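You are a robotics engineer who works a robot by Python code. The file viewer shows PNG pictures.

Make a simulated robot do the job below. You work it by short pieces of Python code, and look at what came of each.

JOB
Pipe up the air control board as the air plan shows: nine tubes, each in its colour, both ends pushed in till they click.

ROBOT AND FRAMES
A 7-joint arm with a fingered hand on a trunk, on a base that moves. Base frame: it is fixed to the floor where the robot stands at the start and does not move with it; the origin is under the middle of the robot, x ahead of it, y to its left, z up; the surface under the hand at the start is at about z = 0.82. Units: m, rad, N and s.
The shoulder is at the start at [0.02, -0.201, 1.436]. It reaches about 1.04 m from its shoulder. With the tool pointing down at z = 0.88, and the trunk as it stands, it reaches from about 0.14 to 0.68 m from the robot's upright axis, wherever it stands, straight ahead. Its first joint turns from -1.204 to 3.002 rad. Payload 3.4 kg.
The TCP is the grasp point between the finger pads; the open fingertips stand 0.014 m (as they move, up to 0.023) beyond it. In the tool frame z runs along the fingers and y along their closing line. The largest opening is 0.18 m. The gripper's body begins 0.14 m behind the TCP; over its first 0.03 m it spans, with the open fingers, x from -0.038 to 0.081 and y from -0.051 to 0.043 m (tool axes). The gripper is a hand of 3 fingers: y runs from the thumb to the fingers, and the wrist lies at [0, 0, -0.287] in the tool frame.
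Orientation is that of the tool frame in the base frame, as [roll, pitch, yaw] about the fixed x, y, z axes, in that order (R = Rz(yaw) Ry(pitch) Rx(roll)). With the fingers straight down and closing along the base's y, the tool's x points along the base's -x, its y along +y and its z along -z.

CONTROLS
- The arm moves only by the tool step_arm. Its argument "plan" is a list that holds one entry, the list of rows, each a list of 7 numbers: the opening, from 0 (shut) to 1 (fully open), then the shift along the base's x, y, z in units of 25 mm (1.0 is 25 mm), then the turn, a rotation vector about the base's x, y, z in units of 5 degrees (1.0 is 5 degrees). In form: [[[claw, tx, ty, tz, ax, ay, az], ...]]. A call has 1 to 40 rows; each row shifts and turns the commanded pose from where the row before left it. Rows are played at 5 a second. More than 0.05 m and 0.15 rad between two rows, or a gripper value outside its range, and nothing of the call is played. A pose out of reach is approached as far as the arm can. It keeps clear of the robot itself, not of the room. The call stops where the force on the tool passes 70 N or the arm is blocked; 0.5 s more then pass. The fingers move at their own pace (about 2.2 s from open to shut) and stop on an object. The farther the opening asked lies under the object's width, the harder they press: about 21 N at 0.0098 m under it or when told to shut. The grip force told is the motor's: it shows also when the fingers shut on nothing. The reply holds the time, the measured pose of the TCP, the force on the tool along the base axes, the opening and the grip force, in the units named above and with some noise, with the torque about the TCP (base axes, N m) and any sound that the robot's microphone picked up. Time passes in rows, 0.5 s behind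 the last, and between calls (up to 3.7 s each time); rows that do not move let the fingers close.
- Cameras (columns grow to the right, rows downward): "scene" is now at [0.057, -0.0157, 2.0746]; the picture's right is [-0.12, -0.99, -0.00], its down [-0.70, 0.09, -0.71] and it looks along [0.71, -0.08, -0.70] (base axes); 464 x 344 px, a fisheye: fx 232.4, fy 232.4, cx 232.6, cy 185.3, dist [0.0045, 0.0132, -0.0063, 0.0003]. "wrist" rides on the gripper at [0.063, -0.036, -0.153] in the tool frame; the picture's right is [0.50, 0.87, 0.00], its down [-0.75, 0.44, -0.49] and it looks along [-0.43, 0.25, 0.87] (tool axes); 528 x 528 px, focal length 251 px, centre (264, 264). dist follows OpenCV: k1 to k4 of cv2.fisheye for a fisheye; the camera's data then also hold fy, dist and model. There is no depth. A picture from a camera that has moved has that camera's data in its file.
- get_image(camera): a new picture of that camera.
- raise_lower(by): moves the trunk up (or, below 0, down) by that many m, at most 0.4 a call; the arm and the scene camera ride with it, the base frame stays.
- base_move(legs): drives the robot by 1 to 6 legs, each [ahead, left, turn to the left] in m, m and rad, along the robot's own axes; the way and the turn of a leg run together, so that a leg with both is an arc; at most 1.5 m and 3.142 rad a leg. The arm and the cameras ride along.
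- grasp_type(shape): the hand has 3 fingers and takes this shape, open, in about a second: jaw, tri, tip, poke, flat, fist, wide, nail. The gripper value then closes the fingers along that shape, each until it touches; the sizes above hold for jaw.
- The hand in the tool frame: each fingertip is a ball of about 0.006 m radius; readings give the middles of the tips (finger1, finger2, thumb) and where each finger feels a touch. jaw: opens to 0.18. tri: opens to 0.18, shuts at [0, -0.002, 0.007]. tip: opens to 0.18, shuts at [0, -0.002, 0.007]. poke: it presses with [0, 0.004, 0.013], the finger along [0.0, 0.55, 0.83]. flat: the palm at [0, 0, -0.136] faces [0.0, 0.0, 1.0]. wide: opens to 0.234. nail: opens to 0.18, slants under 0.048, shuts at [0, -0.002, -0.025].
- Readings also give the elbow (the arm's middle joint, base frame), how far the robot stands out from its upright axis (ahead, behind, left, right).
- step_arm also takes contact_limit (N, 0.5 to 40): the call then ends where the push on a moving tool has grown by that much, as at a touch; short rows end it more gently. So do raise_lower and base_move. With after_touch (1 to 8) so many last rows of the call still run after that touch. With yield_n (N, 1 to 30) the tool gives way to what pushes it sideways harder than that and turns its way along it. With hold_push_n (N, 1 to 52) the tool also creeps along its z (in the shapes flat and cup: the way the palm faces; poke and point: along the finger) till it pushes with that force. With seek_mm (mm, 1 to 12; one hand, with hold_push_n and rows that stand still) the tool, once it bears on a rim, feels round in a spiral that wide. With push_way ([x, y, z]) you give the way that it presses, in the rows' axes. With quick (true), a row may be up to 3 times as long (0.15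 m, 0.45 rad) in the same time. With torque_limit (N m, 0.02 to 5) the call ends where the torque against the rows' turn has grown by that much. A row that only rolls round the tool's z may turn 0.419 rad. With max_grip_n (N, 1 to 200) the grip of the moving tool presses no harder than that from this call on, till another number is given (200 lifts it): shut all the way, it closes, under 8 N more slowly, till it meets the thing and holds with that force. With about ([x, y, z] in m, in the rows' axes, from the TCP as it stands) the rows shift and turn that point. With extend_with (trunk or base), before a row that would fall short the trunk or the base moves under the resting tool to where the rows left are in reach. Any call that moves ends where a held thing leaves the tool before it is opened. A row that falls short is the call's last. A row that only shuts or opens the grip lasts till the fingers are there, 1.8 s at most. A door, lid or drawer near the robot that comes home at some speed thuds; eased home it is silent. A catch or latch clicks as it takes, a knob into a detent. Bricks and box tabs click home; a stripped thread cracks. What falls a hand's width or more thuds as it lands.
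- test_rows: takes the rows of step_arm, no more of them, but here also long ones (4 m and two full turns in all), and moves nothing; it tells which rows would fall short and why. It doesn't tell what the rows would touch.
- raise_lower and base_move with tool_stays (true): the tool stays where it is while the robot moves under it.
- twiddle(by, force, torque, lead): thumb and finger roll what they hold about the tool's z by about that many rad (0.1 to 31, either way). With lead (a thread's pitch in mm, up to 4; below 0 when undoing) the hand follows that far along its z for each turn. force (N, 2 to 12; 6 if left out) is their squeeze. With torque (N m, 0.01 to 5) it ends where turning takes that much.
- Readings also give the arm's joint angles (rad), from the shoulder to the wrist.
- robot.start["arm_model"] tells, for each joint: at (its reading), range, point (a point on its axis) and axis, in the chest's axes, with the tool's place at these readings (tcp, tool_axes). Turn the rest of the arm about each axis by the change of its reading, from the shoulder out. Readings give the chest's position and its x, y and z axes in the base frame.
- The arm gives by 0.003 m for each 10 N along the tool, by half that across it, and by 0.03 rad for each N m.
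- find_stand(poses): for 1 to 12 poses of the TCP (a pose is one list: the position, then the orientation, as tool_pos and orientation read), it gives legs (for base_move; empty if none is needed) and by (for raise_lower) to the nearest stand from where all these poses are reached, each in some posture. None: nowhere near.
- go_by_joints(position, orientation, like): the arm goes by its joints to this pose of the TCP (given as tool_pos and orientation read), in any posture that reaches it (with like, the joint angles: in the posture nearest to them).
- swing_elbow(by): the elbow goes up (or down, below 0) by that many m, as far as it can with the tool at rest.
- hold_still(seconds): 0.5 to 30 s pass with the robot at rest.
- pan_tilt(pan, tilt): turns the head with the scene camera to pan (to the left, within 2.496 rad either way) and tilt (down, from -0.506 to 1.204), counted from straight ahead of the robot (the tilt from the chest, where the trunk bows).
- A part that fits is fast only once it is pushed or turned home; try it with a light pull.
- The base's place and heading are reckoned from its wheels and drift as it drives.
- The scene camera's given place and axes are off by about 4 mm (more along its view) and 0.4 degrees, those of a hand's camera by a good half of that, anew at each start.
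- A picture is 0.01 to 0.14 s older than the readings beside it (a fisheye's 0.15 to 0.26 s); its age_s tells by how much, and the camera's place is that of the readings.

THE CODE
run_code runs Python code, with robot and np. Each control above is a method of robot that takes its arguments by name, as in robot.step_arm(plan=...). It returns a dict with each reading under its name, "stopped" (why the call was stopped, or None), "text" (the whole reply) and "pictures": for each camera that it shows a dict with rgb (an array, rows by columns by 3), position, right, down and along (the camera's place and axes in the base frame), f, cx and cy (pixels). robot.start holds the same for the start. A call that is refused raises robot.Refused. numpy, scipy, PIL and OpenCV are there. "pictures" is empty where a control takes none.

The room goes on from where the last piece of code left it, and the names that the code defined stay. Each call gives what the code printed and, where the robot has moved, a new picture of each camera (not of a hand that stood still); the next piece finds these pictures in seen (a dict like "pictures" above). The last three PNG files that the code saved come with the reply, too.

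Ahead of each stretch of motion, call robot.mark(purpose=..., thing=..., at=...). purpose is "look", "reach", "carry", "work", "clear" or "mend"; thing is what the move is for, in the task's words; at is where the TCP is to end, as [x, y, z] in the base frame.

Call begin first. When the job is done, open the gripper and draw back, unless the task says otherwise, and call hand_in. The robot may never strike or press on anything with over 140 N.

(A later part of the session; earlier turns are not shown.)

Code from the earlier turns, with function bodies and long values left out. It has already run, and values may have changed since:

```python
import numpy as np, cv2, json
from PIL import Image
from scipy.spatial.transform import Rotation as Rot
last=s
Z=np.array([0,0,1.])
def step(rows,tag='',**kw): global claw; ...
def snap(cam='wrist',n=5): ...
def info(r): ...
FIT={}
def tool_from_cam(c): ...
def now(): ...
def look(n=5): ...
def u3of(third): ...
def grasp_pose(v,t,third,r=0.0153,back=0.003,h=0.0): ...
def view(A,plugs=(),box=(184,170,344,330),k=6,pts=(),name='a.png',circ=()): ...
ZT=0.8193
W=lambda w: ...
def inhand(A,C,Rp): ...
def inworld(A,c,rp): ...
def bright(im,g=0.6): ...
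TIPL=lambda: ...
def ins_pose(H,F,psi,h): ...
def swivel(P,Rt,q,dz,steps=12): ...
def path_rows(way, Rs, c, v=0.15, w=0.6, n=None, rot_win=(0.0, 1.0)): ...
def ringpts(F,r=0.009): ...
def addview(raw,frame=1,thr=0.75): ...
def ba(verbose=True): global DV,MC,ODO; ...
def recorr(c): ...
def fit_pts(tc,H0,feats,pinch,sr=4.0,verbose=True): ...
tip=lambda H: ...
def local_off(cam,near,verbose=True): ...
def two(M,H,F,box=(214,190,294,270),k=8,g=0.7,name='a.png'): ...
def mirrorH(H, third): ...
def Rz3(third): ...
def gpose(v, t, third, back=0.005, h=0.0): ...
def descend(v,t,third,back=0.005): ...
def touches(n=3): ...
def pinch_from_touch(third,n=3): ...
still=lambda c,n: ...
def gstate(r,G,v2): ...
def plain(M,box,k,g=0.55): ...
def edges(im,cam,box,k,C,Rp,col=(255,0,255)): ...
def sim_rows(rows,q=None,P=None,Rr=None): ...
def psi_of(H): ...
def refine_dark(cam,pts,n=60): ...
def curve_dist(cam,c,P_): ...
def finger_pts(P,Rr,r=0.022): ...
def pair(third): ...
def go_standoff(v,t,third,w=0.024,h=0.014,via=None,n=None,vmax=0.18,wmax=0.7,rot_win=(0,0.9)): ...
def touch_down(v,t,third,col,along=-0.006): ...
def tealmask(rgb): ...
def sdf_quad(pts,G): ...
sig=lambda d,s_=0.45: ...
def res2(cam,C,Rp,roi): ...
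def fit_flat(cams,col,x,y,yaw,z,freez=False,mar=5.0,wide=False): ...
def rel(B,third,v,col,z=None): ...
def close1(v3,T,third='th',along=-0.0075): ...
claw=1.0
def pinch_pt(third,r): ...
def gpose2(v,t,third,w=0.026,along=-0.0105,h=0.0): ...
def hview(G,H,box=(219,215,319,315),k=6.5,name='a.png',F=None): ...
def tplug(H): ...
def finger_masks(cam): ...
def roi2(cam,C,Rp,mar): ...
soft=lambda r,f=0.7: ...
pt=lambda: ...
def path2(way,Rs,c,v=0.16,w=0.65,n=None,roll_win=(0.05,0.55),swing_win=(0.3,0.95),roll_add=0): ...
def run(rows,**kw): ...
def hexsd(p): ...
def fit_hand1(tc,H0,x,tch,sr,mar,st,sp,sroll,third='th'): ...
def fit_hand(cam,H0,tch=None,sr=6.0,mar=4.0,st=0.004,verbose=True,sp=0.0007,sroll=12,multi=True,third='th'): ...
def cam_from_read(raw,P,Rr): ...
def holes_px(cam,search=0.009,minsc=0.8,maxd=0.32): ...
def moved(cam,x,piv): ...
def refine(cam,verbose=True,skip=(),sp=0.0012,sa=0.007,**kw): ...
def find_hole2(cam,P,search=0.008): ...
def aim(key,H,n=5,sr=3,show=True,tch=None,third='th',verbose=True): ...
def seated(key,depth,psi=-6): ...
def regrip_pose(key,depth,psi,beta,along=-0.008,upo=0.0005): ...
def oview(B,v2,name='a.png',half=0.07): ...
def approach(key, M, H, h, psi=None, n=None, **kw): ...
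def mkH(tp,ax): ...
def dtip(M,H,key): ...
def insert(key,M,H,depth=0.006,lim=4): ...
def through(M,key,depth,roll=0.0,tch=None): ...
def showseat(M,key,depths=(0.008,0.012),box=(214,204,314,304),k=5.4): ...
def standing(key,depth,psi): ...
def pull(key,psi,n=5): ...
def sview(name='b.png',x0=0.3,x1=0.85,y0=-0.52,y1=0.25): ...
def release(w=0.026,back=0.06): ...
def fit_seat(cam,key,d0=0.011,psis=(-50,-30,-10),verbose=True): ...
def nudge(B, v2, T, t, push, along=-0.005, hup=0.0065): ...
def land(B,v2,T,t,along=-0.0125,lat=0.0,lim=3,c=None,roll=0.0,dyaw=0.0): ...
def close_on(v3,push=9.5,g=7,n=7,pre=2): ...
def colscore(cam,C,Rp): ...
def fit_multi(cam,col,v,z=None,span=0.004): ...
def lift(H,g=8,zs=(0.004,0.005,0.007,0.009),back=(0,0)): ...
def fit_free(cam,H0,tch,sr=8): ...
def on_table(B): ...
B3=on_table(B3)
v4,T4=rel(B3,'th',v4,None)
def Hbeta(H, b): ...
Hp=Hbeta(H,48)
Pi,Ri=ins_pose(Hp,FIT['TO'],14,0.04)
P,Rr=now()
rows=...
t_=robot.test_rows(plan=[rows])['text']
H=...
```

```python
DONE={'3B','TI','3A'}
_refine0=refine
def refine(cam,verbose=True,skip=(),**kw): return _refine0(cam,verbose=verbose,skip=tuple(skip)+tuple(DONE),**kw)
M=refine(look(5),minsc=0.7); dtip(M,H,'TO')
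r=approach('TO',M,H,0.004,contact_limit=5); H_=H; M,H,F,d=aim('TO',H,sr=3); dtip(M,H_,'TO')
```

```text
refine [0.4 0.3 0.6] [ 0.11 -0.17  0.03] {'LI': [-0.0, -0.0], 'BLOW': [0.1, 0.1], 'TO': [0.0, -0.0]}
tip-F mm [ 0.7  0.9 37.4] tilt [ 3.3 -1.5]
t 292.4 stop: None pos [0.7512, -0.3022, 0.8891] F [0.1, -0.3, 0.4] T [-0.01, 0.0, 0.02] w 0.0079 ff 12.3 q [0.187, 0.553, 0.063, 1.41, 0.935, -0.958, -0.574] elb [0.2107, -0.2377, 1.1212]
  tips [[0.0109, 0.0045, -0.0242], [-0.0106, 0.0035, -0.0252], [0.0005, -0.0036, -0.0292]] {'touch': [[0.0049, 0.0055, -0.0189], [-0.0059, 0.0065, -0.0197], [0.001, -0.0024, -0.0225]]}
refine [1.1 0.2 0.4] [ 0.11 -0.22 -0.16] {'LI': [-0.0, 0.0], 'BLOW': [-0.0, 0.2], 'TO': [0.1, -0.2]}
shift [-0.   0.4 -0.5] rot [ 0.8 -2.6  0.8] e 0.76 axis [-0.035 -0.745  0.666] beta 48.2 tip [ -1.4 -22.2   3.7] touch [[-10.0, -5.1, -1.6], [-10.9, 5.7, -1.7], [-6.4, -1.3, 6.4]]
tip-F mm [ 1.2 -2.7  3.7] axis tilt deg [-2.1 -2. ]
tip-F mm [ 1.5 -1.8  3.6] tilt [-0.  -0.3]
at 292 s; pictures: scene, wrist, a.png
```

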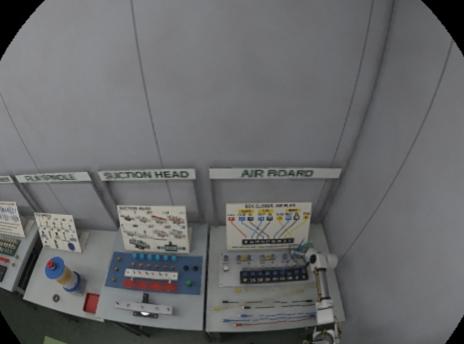

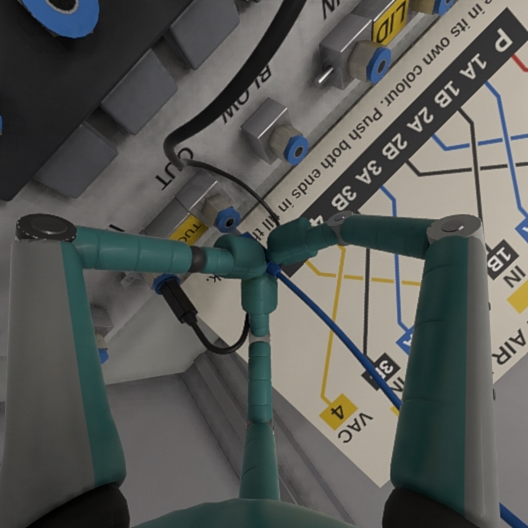

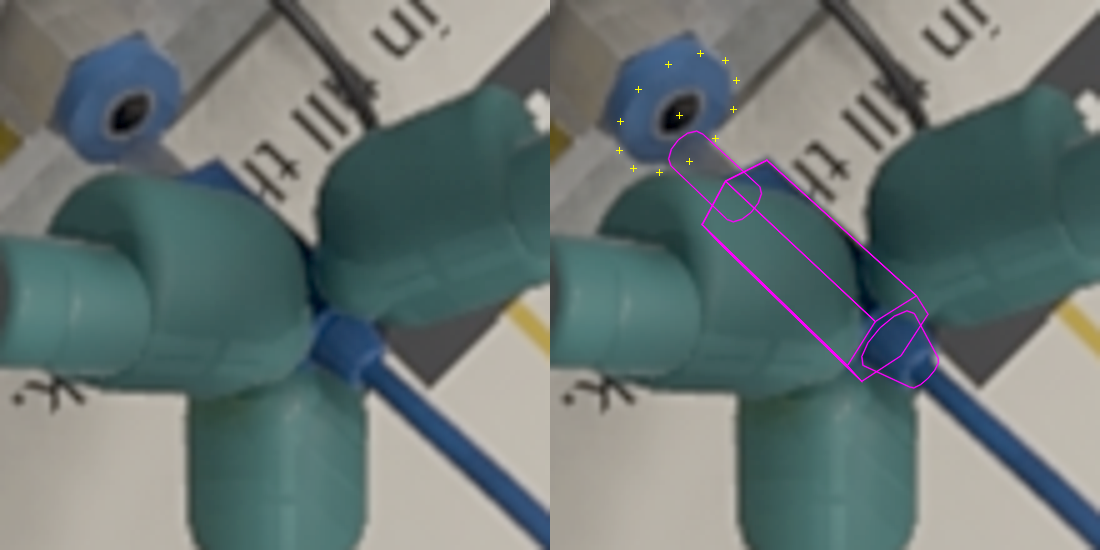

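```python
dp,pz=fit_seat(M,'TI',psis=(-20,0,20)); bx=(140,260,220,340); Image.fromarray(np.hstack([plain(M,bx,6.7,0.6),edges(plain(M,bx,6.7,0.6),M,bx,6.7,*pz)])).save('c.png')
def Hmean(Ha,Hb): return (Ha[0]+Hb[0])/2,(Rot.from_matrix([Ha[1],Hb[1]]).mean()).as_matrix()
H=Hmean(H,H_); M,d=insert('TO',M,H,depth=0.007,lim=4)
```

```text
TI depth 12.3 mm psi -3 tilt [0.5 1. ] e 0.47
tip-F mm [ 1.4 -2.3  3.6] tilt [-1.1 -1.2]
t 294.1 stop: None pos [0.7498, -0.2977, 0.8826] F [0.4, 0.2, 3.4] T [-0.03, 0.09, 0.01] w 0.0075 ff 11.9 q [0.183, 0.545, 0.058, 1.4, 0.932, -0.942, -0.581] elb [0.2117, -0.2348, 1.119]
  tips [[0.0109, 0.0045, -0.0242], [-0.0104, 0.0055, -0.0249], [0.0003, -0.0043, -0.0294]] {'touch': [[0.0063, 0.0054, -0.019], [-0.0053, 0.0068, -0.0192], [0.0009, -0.0019, -0.0234]]}
refine [0.2 0.4 0.3] [ 0.09 -0.06  0.04] {'LI': [-0.0, -0.0], 'BLOW': [0.1, 0.0]}
tip-F mm [ 0.4  1.3 -3.6] tilt [-1.1 -1.1]
at 294 s; pictures: scene, wrist, c.png, a.png
```

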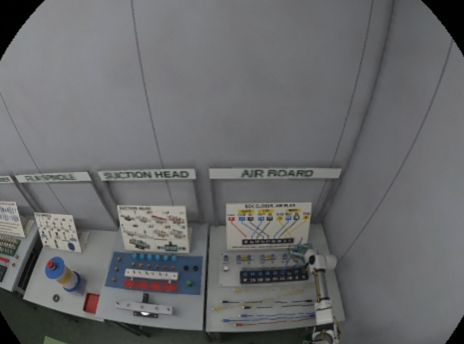

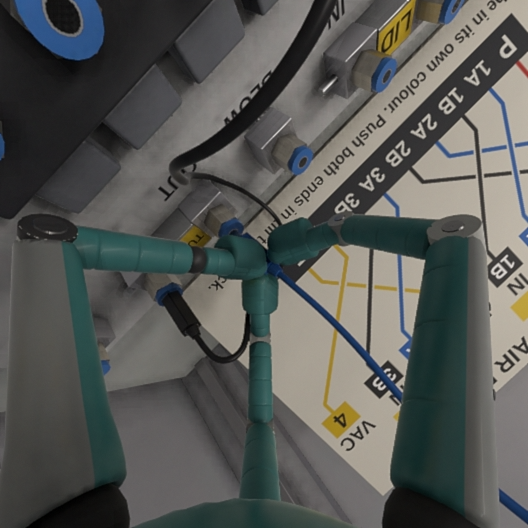

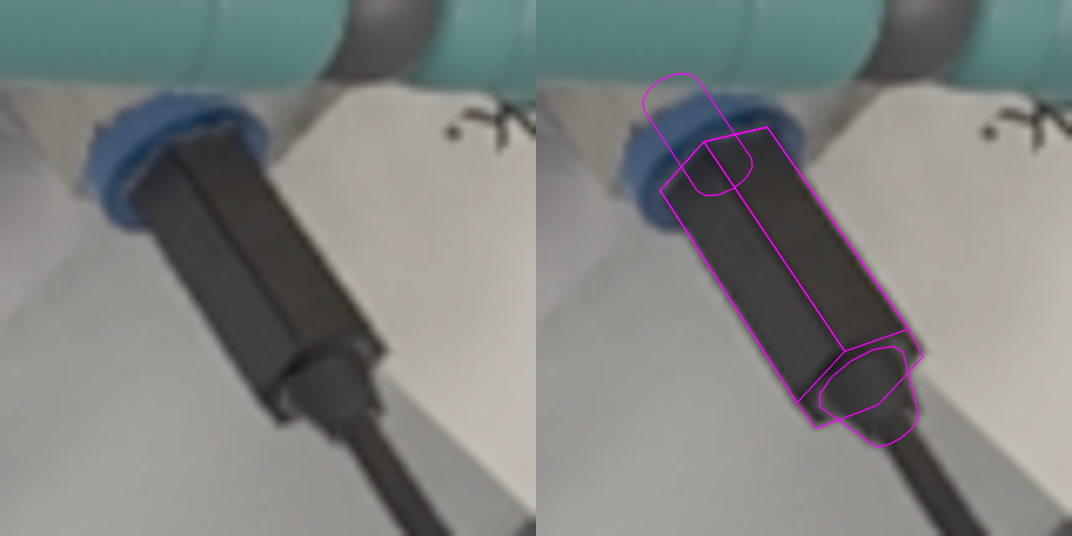

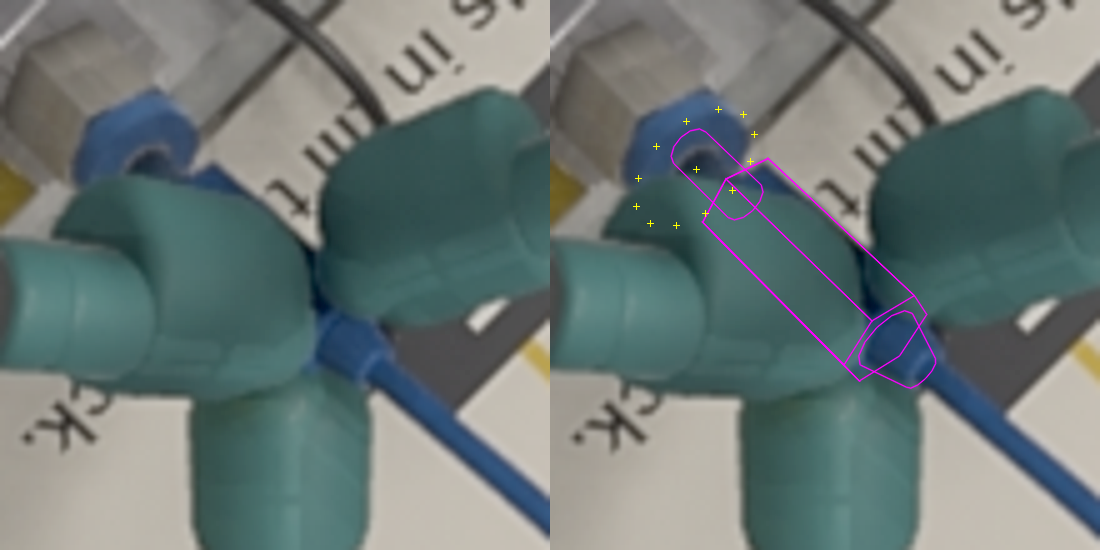

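```python
r=step([[0,0,-0.0005/0.025,0,0,0,0]]+still(0,6),hold_push_n=20,push_way=[0,0,-1],max_grip_n=200); info(r)
M,Hs=standing('TO',0.012,14)
```

```text
t 295.9 stop: None pos [0.7524, -0.2992, 0.8738] F [0.5, 1.6, 17.4] T [-0.03, 0.07, 0.0] w 0.0019 ff 21.1 q [0.201, 0.539, 0.049, 1.349, 0.949, -0.913, -0.62] elb [0.2152, -0.2323, 1.1182]
  tips [[0.0109, 0.0045, -0.0242], [-0.0099, 0.0052, -0.0253], [0.0006, 0.0067, -0.0373]] {'mean force': [1.47, 0.93, 12.75], 'touch': [[0.0054, 0.0049, -0.0185], [-0.0058, 0.0063, -0.0198], [-0.0007, 0.0083, -0.0295]]}
refine [ 0.4 -0.2 -0.1] [-0.1  -0.05 -0.18] {'LI': [-0.1, 0.0], 'BLOW': [0.1, -0.0]}
tips in plug frame [[-12.8, -10.5, 0.8], [-13.9, 10.2, -0.5], [-23.4, 0.4, 7.9]]
  touches in plug frame [[-9.1, -5.4, -4.0], [-10.9, 5.8, -4.8], [-19.1, 1.2, 1.1]]
at 296 s; pictures: scene, wrist, a.png
```

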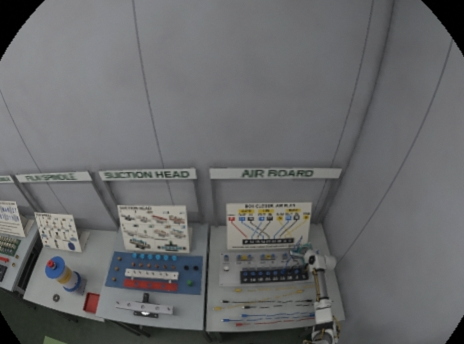

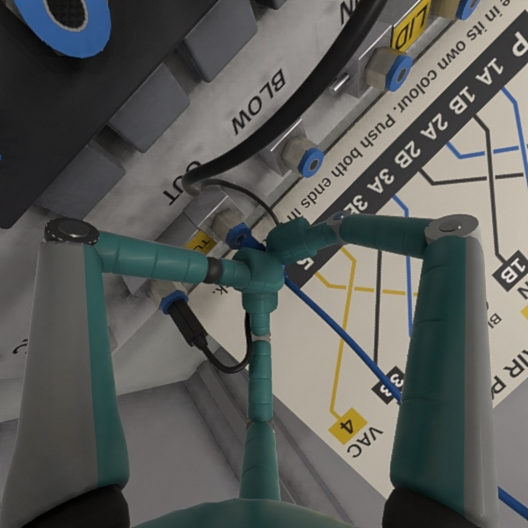

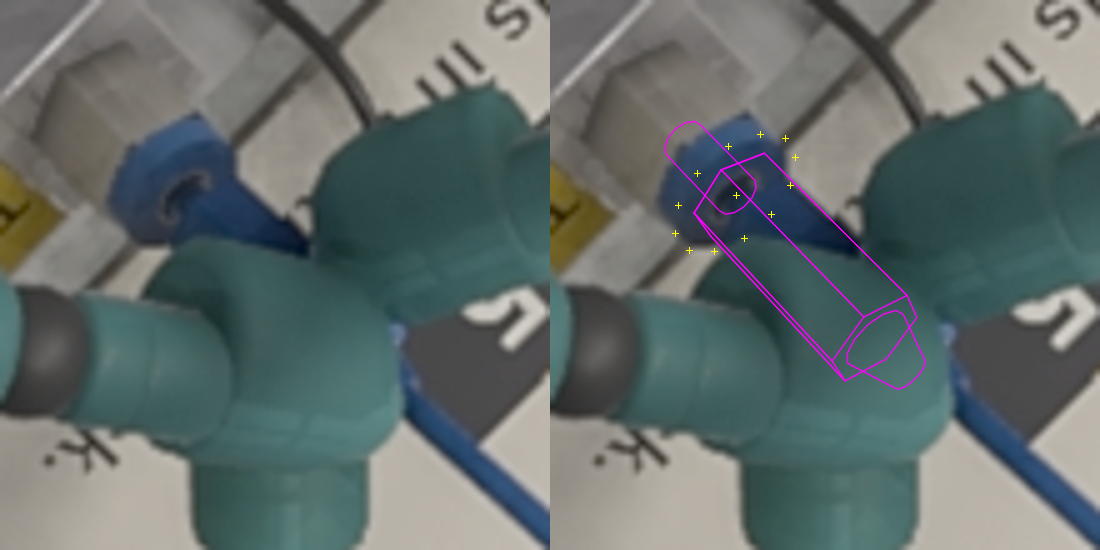

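```python
def regrip(key,psi,M,depth=0.0075,beta=45,along=-0.010,upo=0.001):
    Pg,Rg=regrip_pose(key,depth,psi,beta,along=along,upo=upo); P,Rr=M['tool']; Fz=last['ft_force'][2]
    robot.mark(purpose='mend',thing='plug at %s: grip it anew to press it home'%key,at=Pg.tolist())
    w=W(0.019); rv=np.degrees(Rot.from_matrix(Rg@Rr.T).as_rotvec())/5; un=np.array([0,0,max(Fz,0)*0.00025+0.001])/0.025; dP=(Pg-P)/0.025
    k=int(max(2,np.ceil(np.abs(rv).max()/0.8),np.ceil(np.linalg.norm(dP)*0.025/0.005)))
    r=step([[w,*un,0,0,0],[w,0,0,0,0,0,0]]+[[w,*(dP/k),*(rv/k)]]*k); info(r)
    M,Hs=standing(key,depth,psi); print('left',np.round(1000*(Pg-M['tool'][0]),1)); return M,Pg
M,Pg=regrip('TO',14,M); fit_seat(M,'TO',0.008,psis=(0,15,30));
```

```text
t 298.2 stop: None pos [0.7493, -0.2983, 0.8686] F [2.3, -0.3, 1.7] T [-0.05, 0.12, 0.1] w 0.0193 ff 0.1 q [0.173, 0.51, 0.052, 1.4, 0.833, -0.911, -0.494] elb [0.21, -0.2221, 1.1116]
  tips [[0.0138, 0.0078, -0.0252], [-0.0142, 0.0084, -0.0252], [-0.0002, -0.0149, -0.0259]] {'touch': [None, None, [0.0022, -0.0898, -0.0851]]}
refine [-0.9 -0.4  1.5] [ 0.01 -0.02 -0.15] {'4': [-0.1, 0.1], 'LI': [-0.0, 0.1], 'BLOW': [0.3, -0.1], 'VAC': [-0.1, 0.1]}
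tips in plug frame [[-6.3, -15.1, 1.1], [-6.5, 12.9, 0.5], [9.1, -1.1, 17.8]]
  touches in plug frame [None, None, [19.0, -2.8, 112.7]]
left [ 1.7 -1.2  5.2]
TO depth 6.8 mm psi 29 tilt [-2.5 -4.3] e 0.60
at 298 s; pictures: scene, wrist, a.png
```

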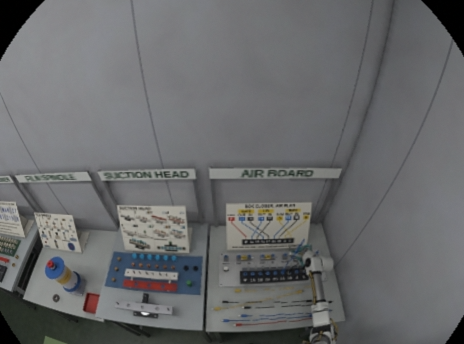

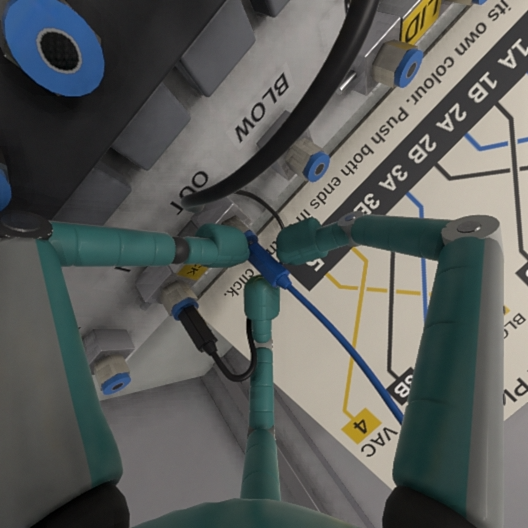

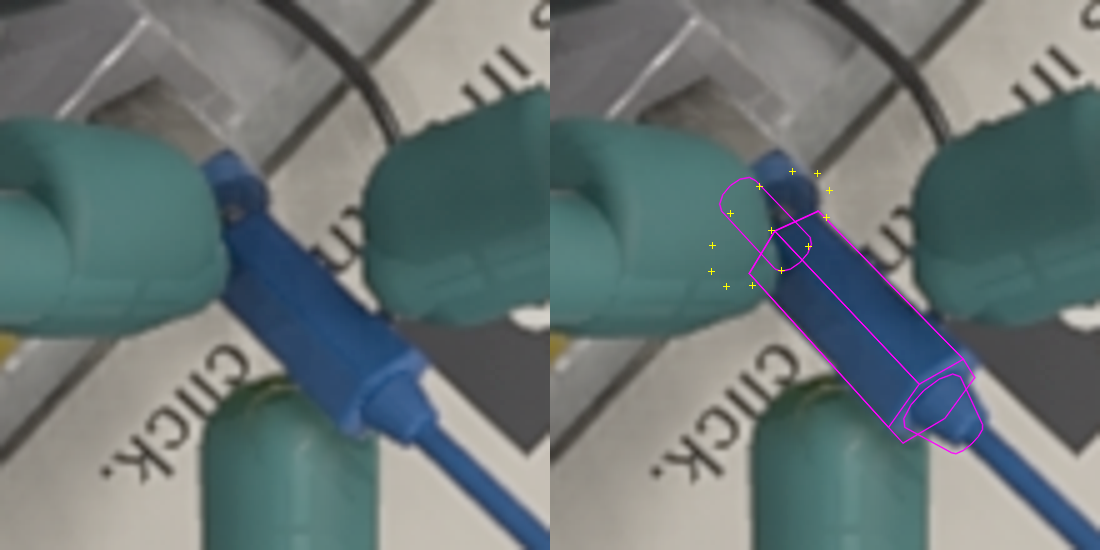

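```python
def goto_grip(key,psi,M,depth=0.0075,beta=45,along=-0.010,upo=0.001,close=True):
    Pg,Rg=regrip_pose(key,depth,psi,beta,along=along,upo=upo); P,Rr=M['tool']; w=claw
    rv=np.degrees(Rot.from_matrix(Rg@Rr.T).as_rotvec())/5; dP=(Pg-P)/0.025; k=int(max(1,np.ceil(np.abs(rv).max()/0.8),np.ceil(np.linalg.norm(dP)*0.025/0.006)))
    wz=np.diff(np.clip(np.linspace(0,1,k+1)*2,0,1))
    rows=[[w,dP[0]/k,dP[1]/k,dP[2]*wz[i],*(rv/k)] for i in range(k)]+still(w,1)
    robot.mark(purpose='work',thing='press the plug home in '+key,at=(Pg-[0,0,0.006]).tolist())
    r=step(rows+(still(0,4) if close else []),max_grip_n=200); info(r); return standing(key,depth,psi)
M,Hs=goto_grip('TO',25,M,depth=0.007)
```

```text
t 301.2 stop: None pos [0.7485, -0.2993, 0.8736] F [-1.5, -1.3, 1.0] T [-0.02, 0.0, -0.01] w 0.0071 ff 13.4 q [0.225, 0.588, 0.024, 1.316, 1.068, -0.963, -0.756] elb [0.2265, -0.2493, 1.1296]
  tips [[0.0117, 0.0058, -0.0254], [-0.0113, 0.006, -0.0238], [-0.0004, -0.0028, -0.0278]] {'mean force': [-0.61, -0.1, 0.65], 'touch': [[0.0059, 0.0065, -0.0189], [-0.0062, 0.0067, -0.0187], [-0.0024, -0.0017, -0.0208]]}
refine [-0.3 -0.5 -0.9] [-0.12  0.13  0.02] {'LI': [-0.0, 0.2], 'BLOW': [-0.1, -0.2], 'LO': [0.0, -0.1]}
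tips in plug frame [[-10.1, -11.0, 2.4], [-9.2, 12.0, 1.1], [-5.8, 1.1, 10.2]]
  touches in plug frame [[-6.1, -5.2, -2.7], [-6.1, 6.9, -3.0], [-1.6, 3.1, 4.4]]
at 301 s; pictures: scene, wrist, a.png
```

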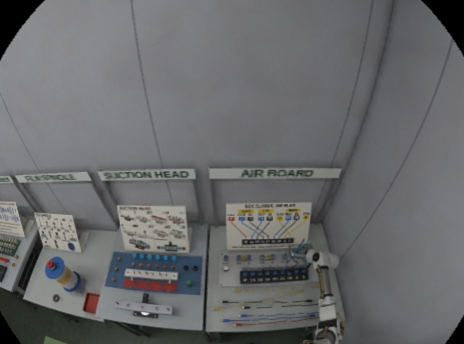

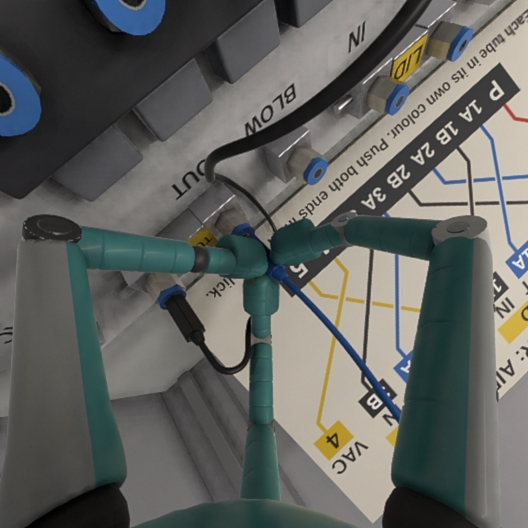

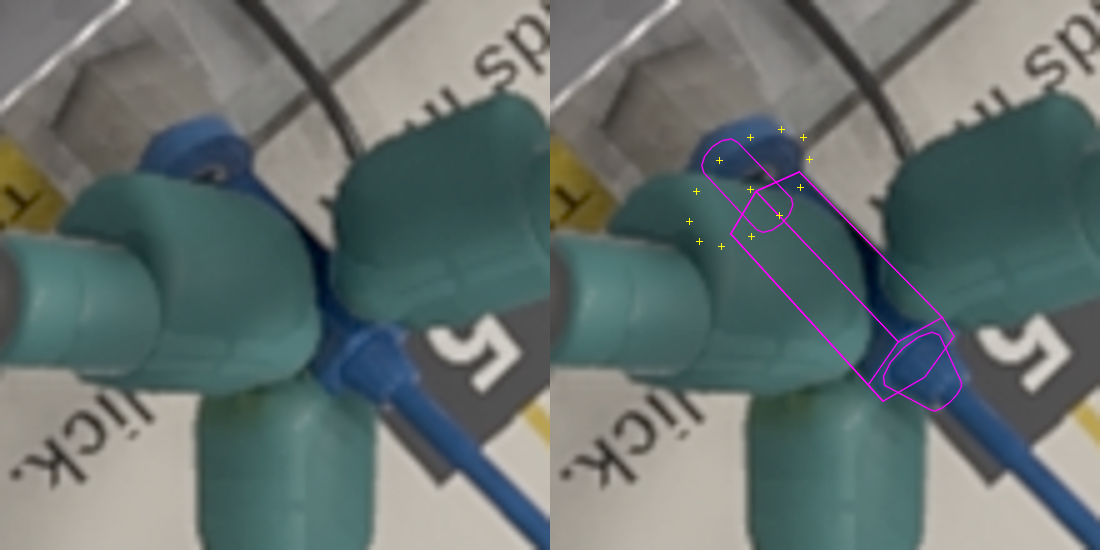

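```python
def press(key,psi,back=0.001,side=0.0,f=21,n=4,**kw):
    hd=np.array([np.cos(np.radians(psi)),np.sin(np.radians(psi)),0]); d=(-hd*back+np.cross(Z,hd)*side)/0.025
    r=step([[0,*d,0,0,0]]+still(0,n),hold_push_n=f,push_way=[0,0,-1],**kw); info(r); mf=np.array(r.get('mean force',r['ft_force'])); print('side force along heading %.1f, across %.1f'%(mf@hd,mf@np.cross(Z,hd)))
    return standing(key,0.012,psi)
M,Hs=press('TO',25,0.0015)
```

```text
t 302.8 stop: None pos [0.7482, -0.299, 0.8633] F [-1.2, 0.6, 11.1] T [0.0, -0.07, -0.03] w 0.0032 ff 20.9 q [0.236, 0.579, 0.019, 1.269, 1.087, -0.937, -0.799] elb [0.2272, -0.2456, 1.1277]
  tips [[0.012, 0.0067, -0.0242], [-0.0106, 0.0072, -0.0243], [-0.0001, 0.0063, -0.0358]] {'mean force': [-0.46, 0.11, 10.1], 'touch': [[0.0062, 0.0073, -0.0178], [-0.0063, 0.0081, -0.0175], [-0.0014, 0.01, -0.0298]]}
side force along heading -0.4, across 0.3
refine [0.5 0.  1.1] [ 0.17 -0.18 -0.08] {'BLOW': [0.1, 0.1]}
tips in plug frame [[-3.2, -11.4, 2.0], [-3.7, 11.2, 1.8], [-11.0, 0.6, 10.6]]
  touches in plug frame [[0.8, -5.6, -3.0], [0.4, 6.9, -3.8], [-9.5, 2.0, 3.7]]
at 303 s; pictures: scene, wrist, a.png
```

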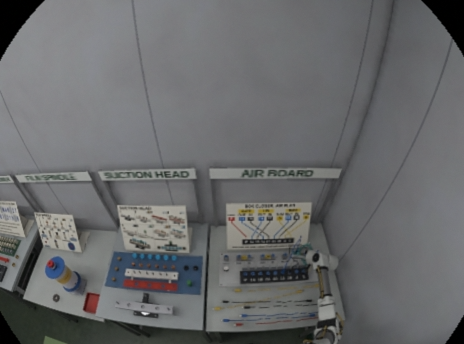

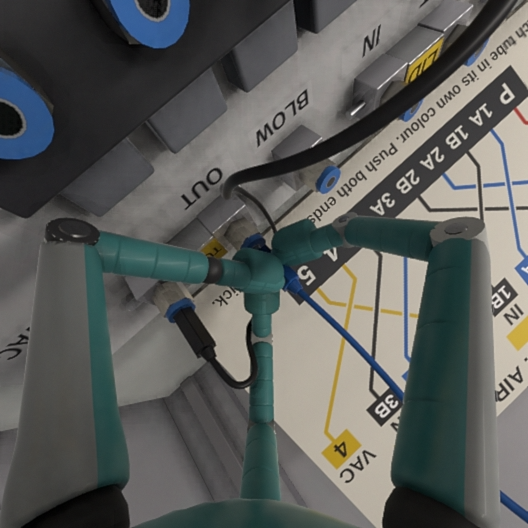

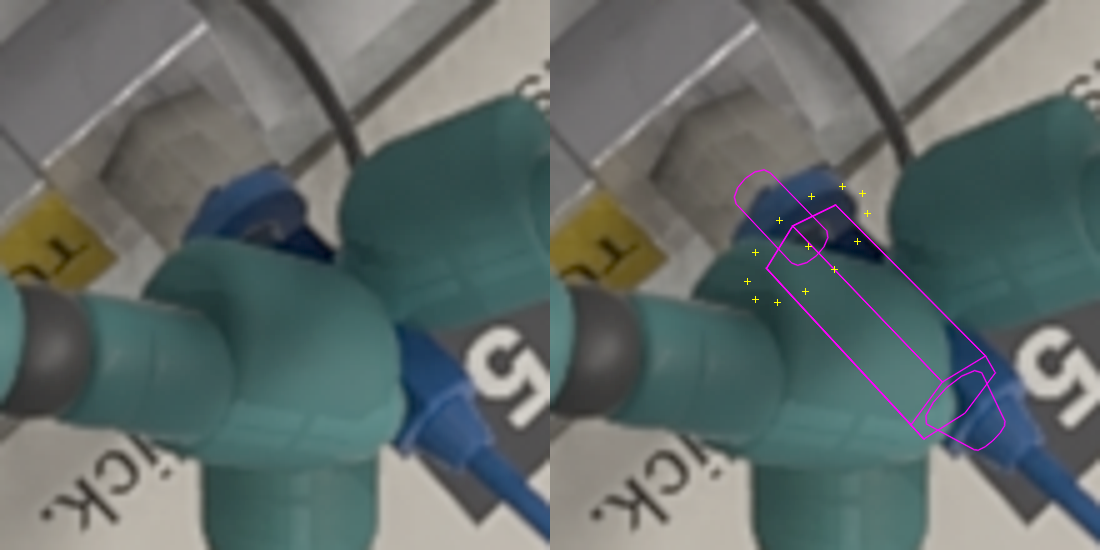

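```python
def regrip(key,psi,M,depth=0.0075,beta=30,along=-0.020,upo=0.0015):
    Pg,Rg=regrip_pose(key,depth,psi,beta,along=along,upo=upo); P,Rr=M['tool']; Fz=last['ft_force'][2]
    robot.mark(purpose='work',thing='plug at %s: fingertips onto its shoulder'%key,at=Pg.tolist())
    w=W(0.018); rv=np.degrees(Rot.from_matrix(Rg@Rr.T).as_rotvec())/5; un=np.array([0,0,max(Fz,0)*0.00045+0.001])/0.025
    pv=np.array([0,0.0,-0.025]); dP=(Pg+Rg@pv-P-Rr@pv)/0.025
    k=int(max(2,np.ceil(np.abs(rv).max()/0.9),np.ceil(np.linalg.norm(dP)*0.025/0.006)))
    rows=[[w,*(un/2),0,0,0]]*2+[[w,*(dP/k),*(rv/k)]]*k; sim_rows(rows)
    r=step(rows,about=(Rr@pv).tolist()); info(r)
    M,Hs=standing(key,depth,psi); print('left',np.round(1000*(Pg-M['tool'][0]),1)); return M,Pg
M,Pg=regrip('TO',25,M,depth=0.0072); fit_seat(M,'TO',0.008,psis=(10,25,40));
```

```text
min wall gap elbow 0.182 wrist 0.084 err 0.0001 min|q6| 0.94 end q [ 0.39  0.62 -0.14  1.27  0.88 -1.19 -0.54] elb [ 0.27 -0.25  1.16]
t 304.9 stop: None pos [0.7419, -0.3008, 0.8819] F [-0.2, 0.3, -0.2] T [0.0, 0.04, 0.01] w 0.018 ff 0.1 q [0.36, 0.623, -0.133, 1.311, 0.88, -1.19, -0.524] elb [0.2615, -0.2544, 1.152]
  tips [[0.0129, 0.0081, -0.0253], [-0.0131, 0.0068, -0.0241], [-0.0002, -0.0159, -0.0238]] {}
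refine [ 0.1 -0.8  0.4] [-0.06  0.01 -0.12] {'5': [0.2, 0.4], 'LI': [0.2, -0.1], 'BLOW': [0.2, -0.0], 'VAC': [-0.7, -0.1], 'LO': [-0.1, -0.1]}
tips in plug frame [[-21.1, -13.4, 0.6], [-19.3, 12.6, 1.2], [-7.9, -0.4, 20.8]]
  touches in plug frame []
left [ 1.  -0.2  0.3]
TO depth 7.9 mm psi 25 tilt [0.2 1.2] e 0.51
at 305 s; pictures: scene, wrist, a.png
```

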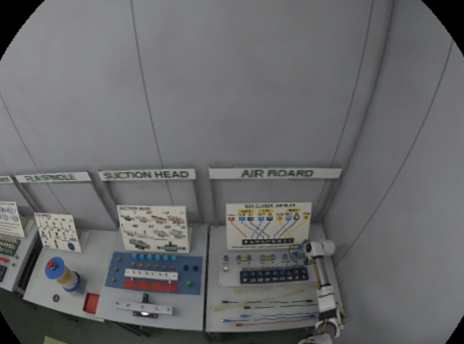

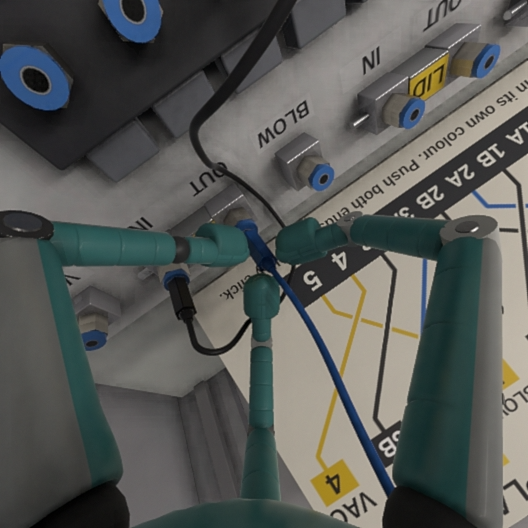

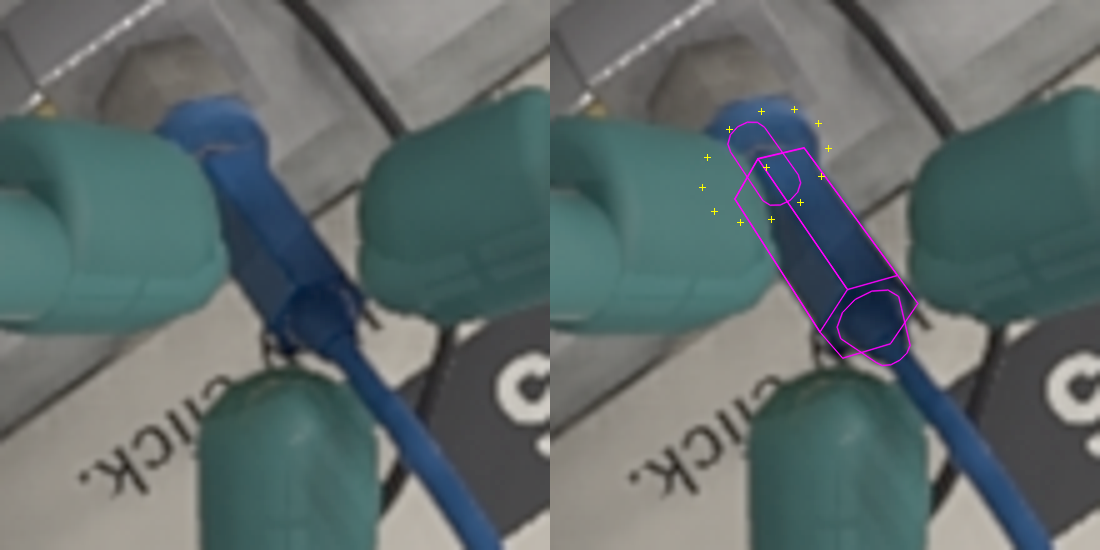

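```python
hd=np.array([np.cos(np.radians(25)),np.sin(np.radians(25)),0])
r=step([[claw,*((hd*0.0025+Z*0.001)/0.025),0,0,0]]+still(0,4),max_grip_n=12); info(r)
M,Hs=standing('TO',0.0078,25)
```

```text
t 306.9 stop: None pos [0.7452, -0.3005, 0.8817] F [-0.5, -0.7, 0.5] T [0.0, 0.01, 0.03] w 0.0044 ff 8.5 q [0.368, 0.623, -0.136, 1.302, 0.88, -1.19, -0.525] elb [0.2623, -0.2562, 1.1542]
  tips [[0.0082, 0.0044, -0.0247], [-0.0081, 0.0033, -0.025], [-0.0004, -0.005, -0.0271]] {'mean force': [0.15, -0.16, 0.9], 'touch': [[0.004, 0.0049, -0.0191], [-0.0035, 0.0051, -0.0195], [0.0, -0.0039, -0.0199]]}
refine [ 0.4  1.6 -0.2] [-0.01 -0.06 -0.06] {'5': [0.0, -0.0], 'LI': [0.1, 0.0], 'BLOW': [0.2, -0.1], 'LO': [-0.1, -0.0]}
tips in plug frame [[-20.5, -7.9, 1.0], [-20.1, 8.4, 2.1], [-17.9, 0.6, 10.4]]
  touches in plug frame [[-15.9, -3.8, -2.2], [-16.3, 3.7, -2.2], [-12.2, 0.2, 5.9]]
at 307 s; pictures: scene, wrist, a.png
```

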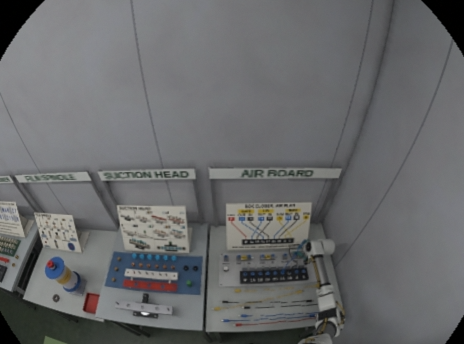

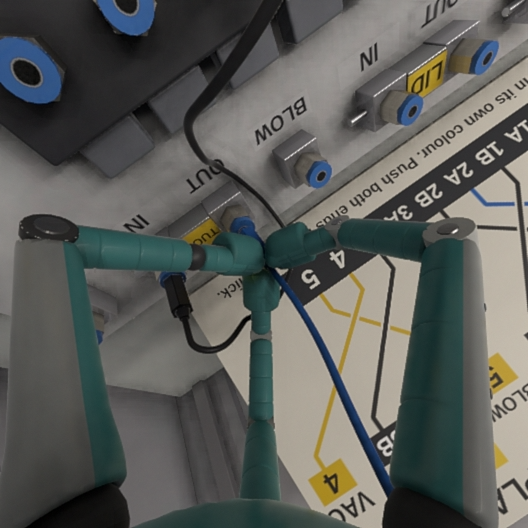

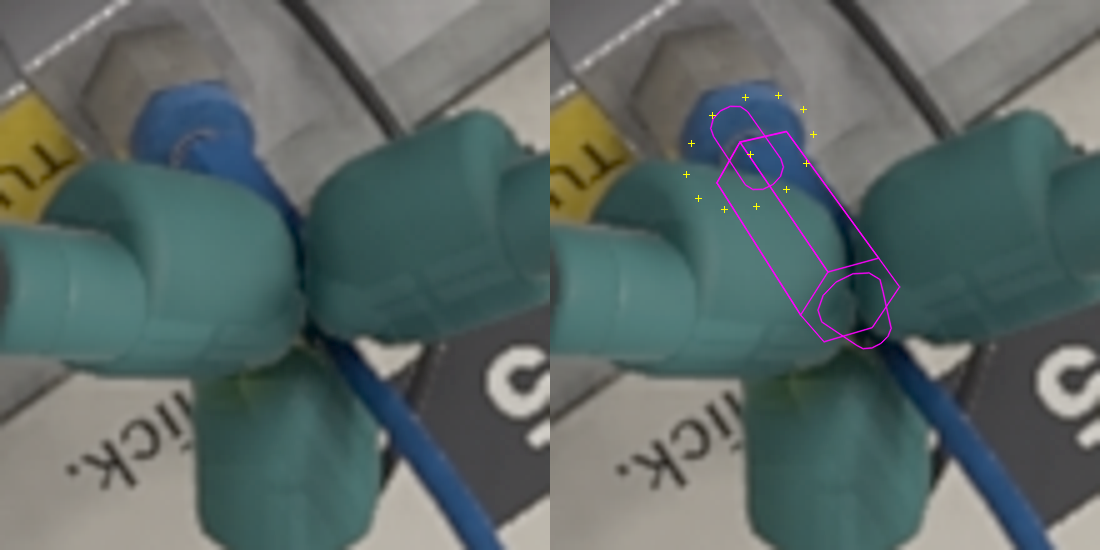

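```python
robot.mark(purpose='work',thing='press the plug home in TUCK OUT',at=(now()[0]-[0,0,0.006]).tolist())
M,Hs=press('TO',25,0.0,f=20,n=4)
```

```text
t 308.3 stop: None pos [0.7444, -0.3014, 0.8762] F [-2.5, -0.4, 15.0] T [-0.02, 0.06, 0.0] w 0.0052 ff 12.4 q [0.377, 0.616, -0.143, 1.271, 0.88, -1.171, -0.543] elb [0.2655, -0.2524, 1.1515]
  tips [[0.0071, 0.0057, -0.0256], [-0.0085, 0.0051, -0.0257], [0.0001, -0.0032, -0.028]] {'mean force': [-1.4, -0.24, 10.64], 'touch': [[0.0038, 0.0047, -0.0205], [-0.004, 0.005, -0.0203], [-0.0004, -0.0031, -0.0213]], 'heard': 'snap'}
side force along heading -1.4, across 0.4
refine [-0.3  0.   1.8] [-0.13  0.07 -0.16] {'5': [-0.2, 0.0], 'LI': [0.2, 0.1], 'BLOW': [0.4, -0.0], 'LO': [-0.2, -0.0]}
tips in plug frame [[-20.2, -6.3, 0.4], [-20.0, 9.3, 1.0], [-17.9, 0.7, 9.3]]
  touches in plug frame [[-15.3, -3.0, -1.3], [-15.3, 4.8, -1.6], [-12.2, 1.2, 5.9]]
at 308 s; pictures: scene, wrist, a.png
```

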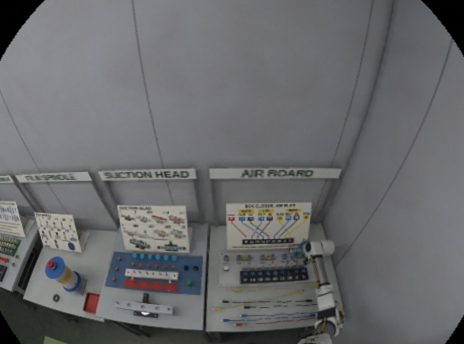

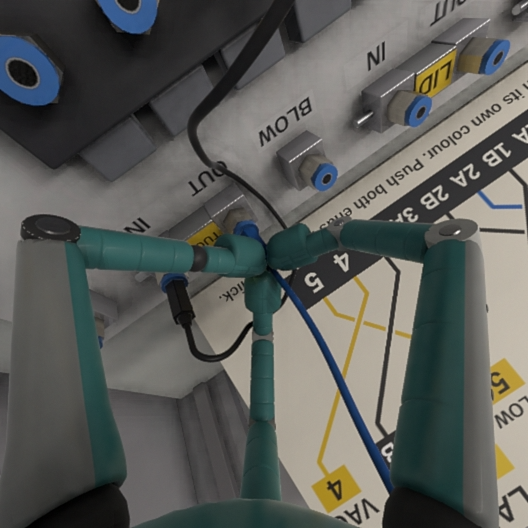

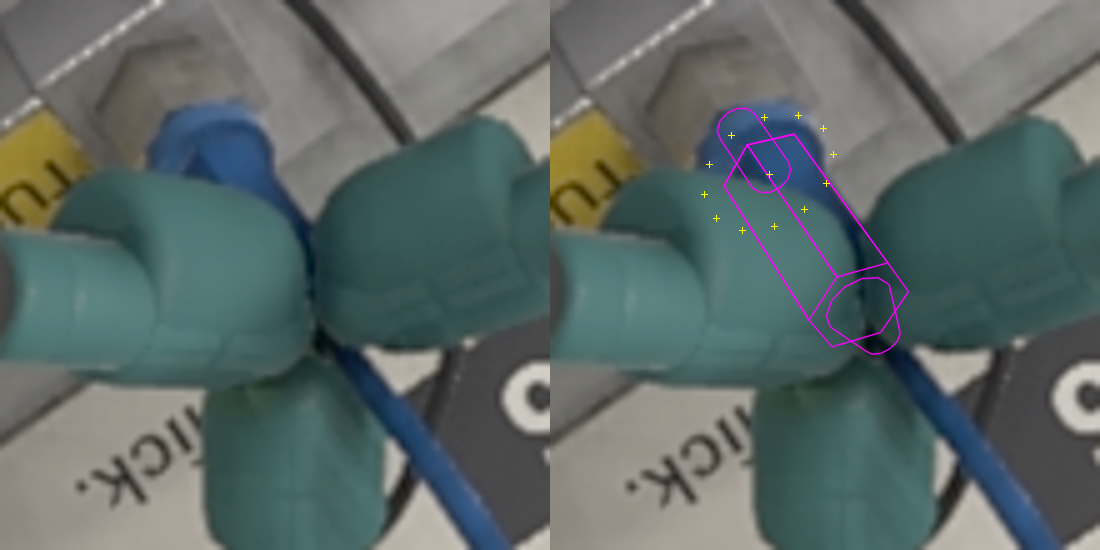

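```python
M,Hs=pull('TO',25,n=5)
```

```text
t 310.1 stop: None pos [0.7448, -0.3007, 0.8844] F [-2.0, -0.2, -3.2] T [0.02, -0.04, -0.03] w 0.0 ff 5.4 q [0.367, 0.625, -0.136, 1.311, 0.88, -1.197, -0.518] elb [0.2623, -0.2566, 1.1544]
  tips [[0.0067, 0.0015, -0.0243], [-0.0058, 0.0023, -0.0256], [0.0002, -0.0032, -0.0276]] {'mean force': [-0.36, -0.39, 2.02]}
refine [0.  0.3 1.4] [ 0.   -0.03 -0.15] {'5': [-0.1, -0.0], 'LI': [0.2, 0.1], 'BLOW': [0.3, 0.0], 'LO': [-0.1, -0.0]}
tips in plug frame [[-24.8, -6.3, 3.1], [-26.2, 6.2, 3.1], [-25.3, 0.2, 8.8]]
  touches in plug frame []
at 310 s; pictures: scene, wrist, a.png
```

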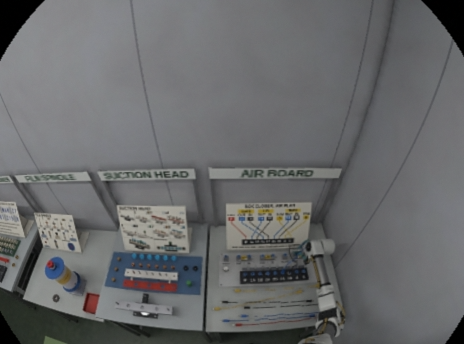

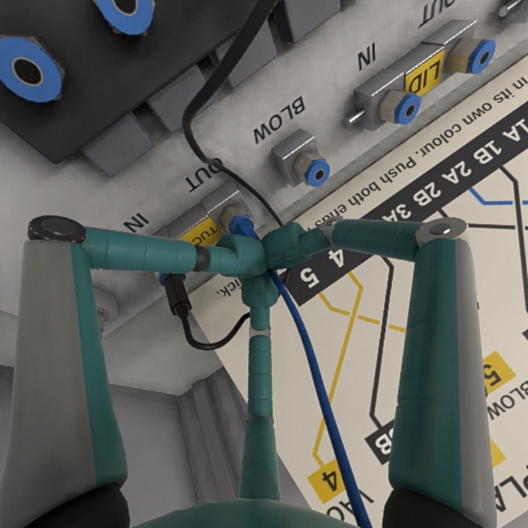

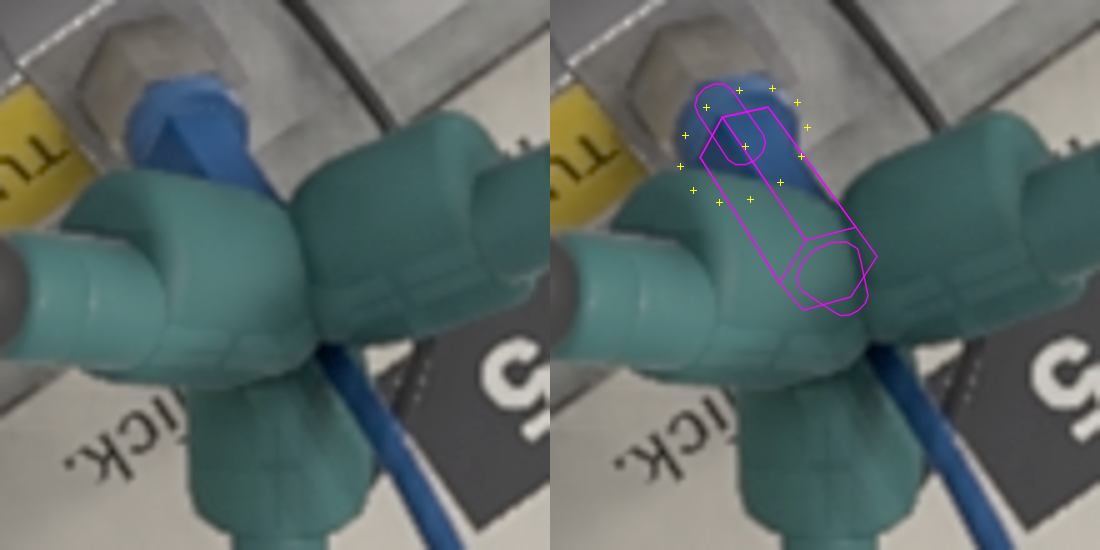

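```python
def sbig(name='c.png',box=(225,215,365,335),k=8):
    S=snap('scene',10); x0,y0,x1,y1=box; im=cv2.resize(S['rgb'][y0:y1,x0:x1],None,fx=k,fy=k,interpolation=cv2.INTER_CUBIC).astype(np.float32)
    im=im+1.0*(im-cv2.GaussianBlur(im,(0,0),k*1.0)); Image.fromarray(np.clip(im*1.55,0,255).astype(np.uint8)).save(name); return S
S=sbig()
```

```text
at 310 s; pictures: c.png
```

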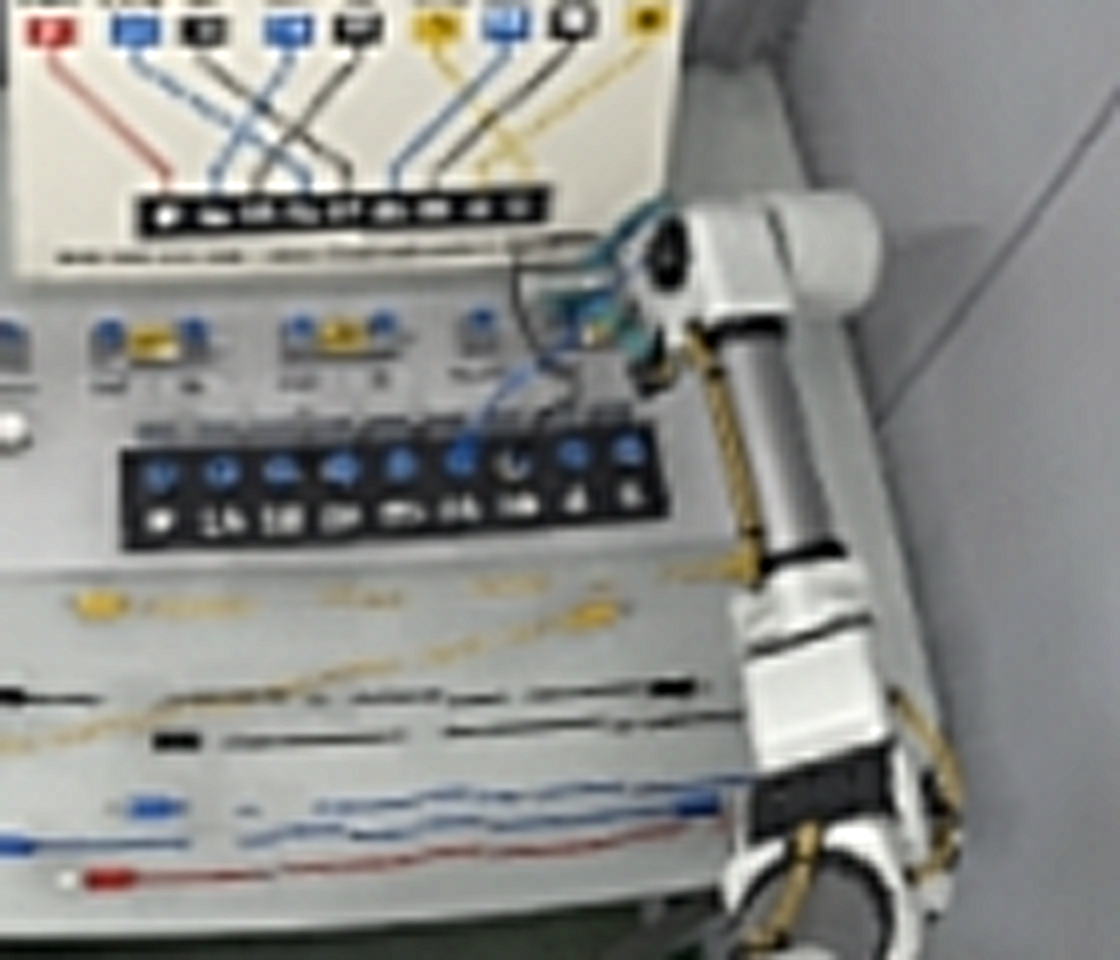

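```python
P,Rr=now(); w=W(0.024); hd=np.array([np.cos(np.radians(25)),np.sin(np.radians(25)),0])
Pg,Rg=regrip_pose('3A',0.0095,-28,30,along=-0.0205,upo=-0.001); h2=np.array([np.cos(np.radians(-28)),np.sin(np.radians(-28)),0])
P1=P-hd*0.11+Z*0.04; P2=Pg-h2*0.025+Z*0.006
robot.mark(purpose='clear',thing='blue tube plug at TUCK OUT',at=P1.tolist())
rows1=still(w,1)+path_rows([P,P-hd*0.04+Z*0.025,P1],[Rr,Rr],w,v=0.16)
rows2=path_rows([P1,P1-hd*0.09+Z*0.01,[0.52,-0.20,0.95],P2-h2*0.05+Z*0.015,P2],[Rr,Rg],w,v=0.18,w=0.6,rot_win=(0.1,0.85)); sim_rows(rows1+rows2); print(len(rows1),len(rows2))
t_=robot.test_rows(plan=[rows1+rows2])['text']; print(t_[:100]); DONE.add('TO')
if t_.startswith('every row'):
    r=step(rows1,contact_limit=None) if False else step(rows1); info(r); A=refine(look(5),minsc=0.7); fit_seat(A,'TO',psis=(10,25,40)); Image.fromarray(A['rgb']).save('c.png')
    robot.mark(purpose='mend',thing='blue tube plug in 3A: press it home again',at=Pg.tolist())
    r=step(rows2); info(r); M,Hs=standing('3A',0.0095,-28); dp,pz=fit_seat(M,'3A',0.01); fit_seat(M,'3B',0.012,psis=(-20,0,20)); S=sbig('b.png')
```

```text
min wall gap elbow 0.115 wrist 0.051 err 0.0001 min|q6| 1.19 end q [-0.03  0.18 -0.11  1.88 -0.13 -1.41  0.64] elb [ 0.14 -0.1   1.05]
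6 13
every row is in reach
fingertips at the last pose, as now bent (base frame): [[0.614, -0.174, 0.91],
t 312.4 stop: None pos [0.6431, -0.345, 0.926] F [0.1, 0.3, 0.4] T [-0.01, -0.05, 0.01] w 0.0237 ff 0.0 q [0.033, 0.766, 0.103, 1.642, 0.998, -1.269, -0.478] elb [0.1615, -0.3008, 1.1585]
  tips [[0.0159, 0.0093, -0.0249], [-0.0166, 0.0097, -0.0246], [0.0004, -0.0183, -0.025]] {}
refine [-0.1  0.1  1. ] [ 0.04 -0.06 -0.06] {'2B': [-0.1, -0.1], '4': [0.0, -0.1], '5': [0.3, 0.3], 'BLOW': [0.1, 0.0], 'VAC': [-0.3, 0.0]}
TO depth 10.9 mm psi 38 tilt [-0.4 -0.1] e 0.26
t 315.5 stop: None pos [0.6205, -0.186, 0.8884] F [-0.1, -0.3, -0.8] T [-0.05, 0.02, -0.02] w 0.0237 ff 0.1 q [-0.024, 0.175, -0.096, 1.89, -0.133, -1.424, 0.62] elb [0.1415, -0.1004, 1.0545]
  tips [[0.0159, 0.0093, -0.0249], [-0.0166, 0.0097, -0.0246], [0.0004, -0.0183, -0.025]] {}
refine [-0.7  0.5  0.4] [ 0.19 -0.02 -0.02] {'2A': [0.1, 0.1], '2B': [-0.1, 0.0], '5': [-0.2, 0.1], 'LI': [0.2, -0.2], 'LO': [-0.0, -0.0]}
tips in plug frame [[-31.7, -16.5, 20.3], [-31.6, 16.0, 19.9], [-18.1, -1.1, 44.3]]
  touches in plug frame []
3A depth 10.6 mm psi -35 tilt [2.1 1.5] e 0.51
3B depth 13.6 mm psi 17 tilt [-21.3 -12.4] e 0.59
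at 315 s; pictures: scene, wrist, c.png, a.png, b.png
```

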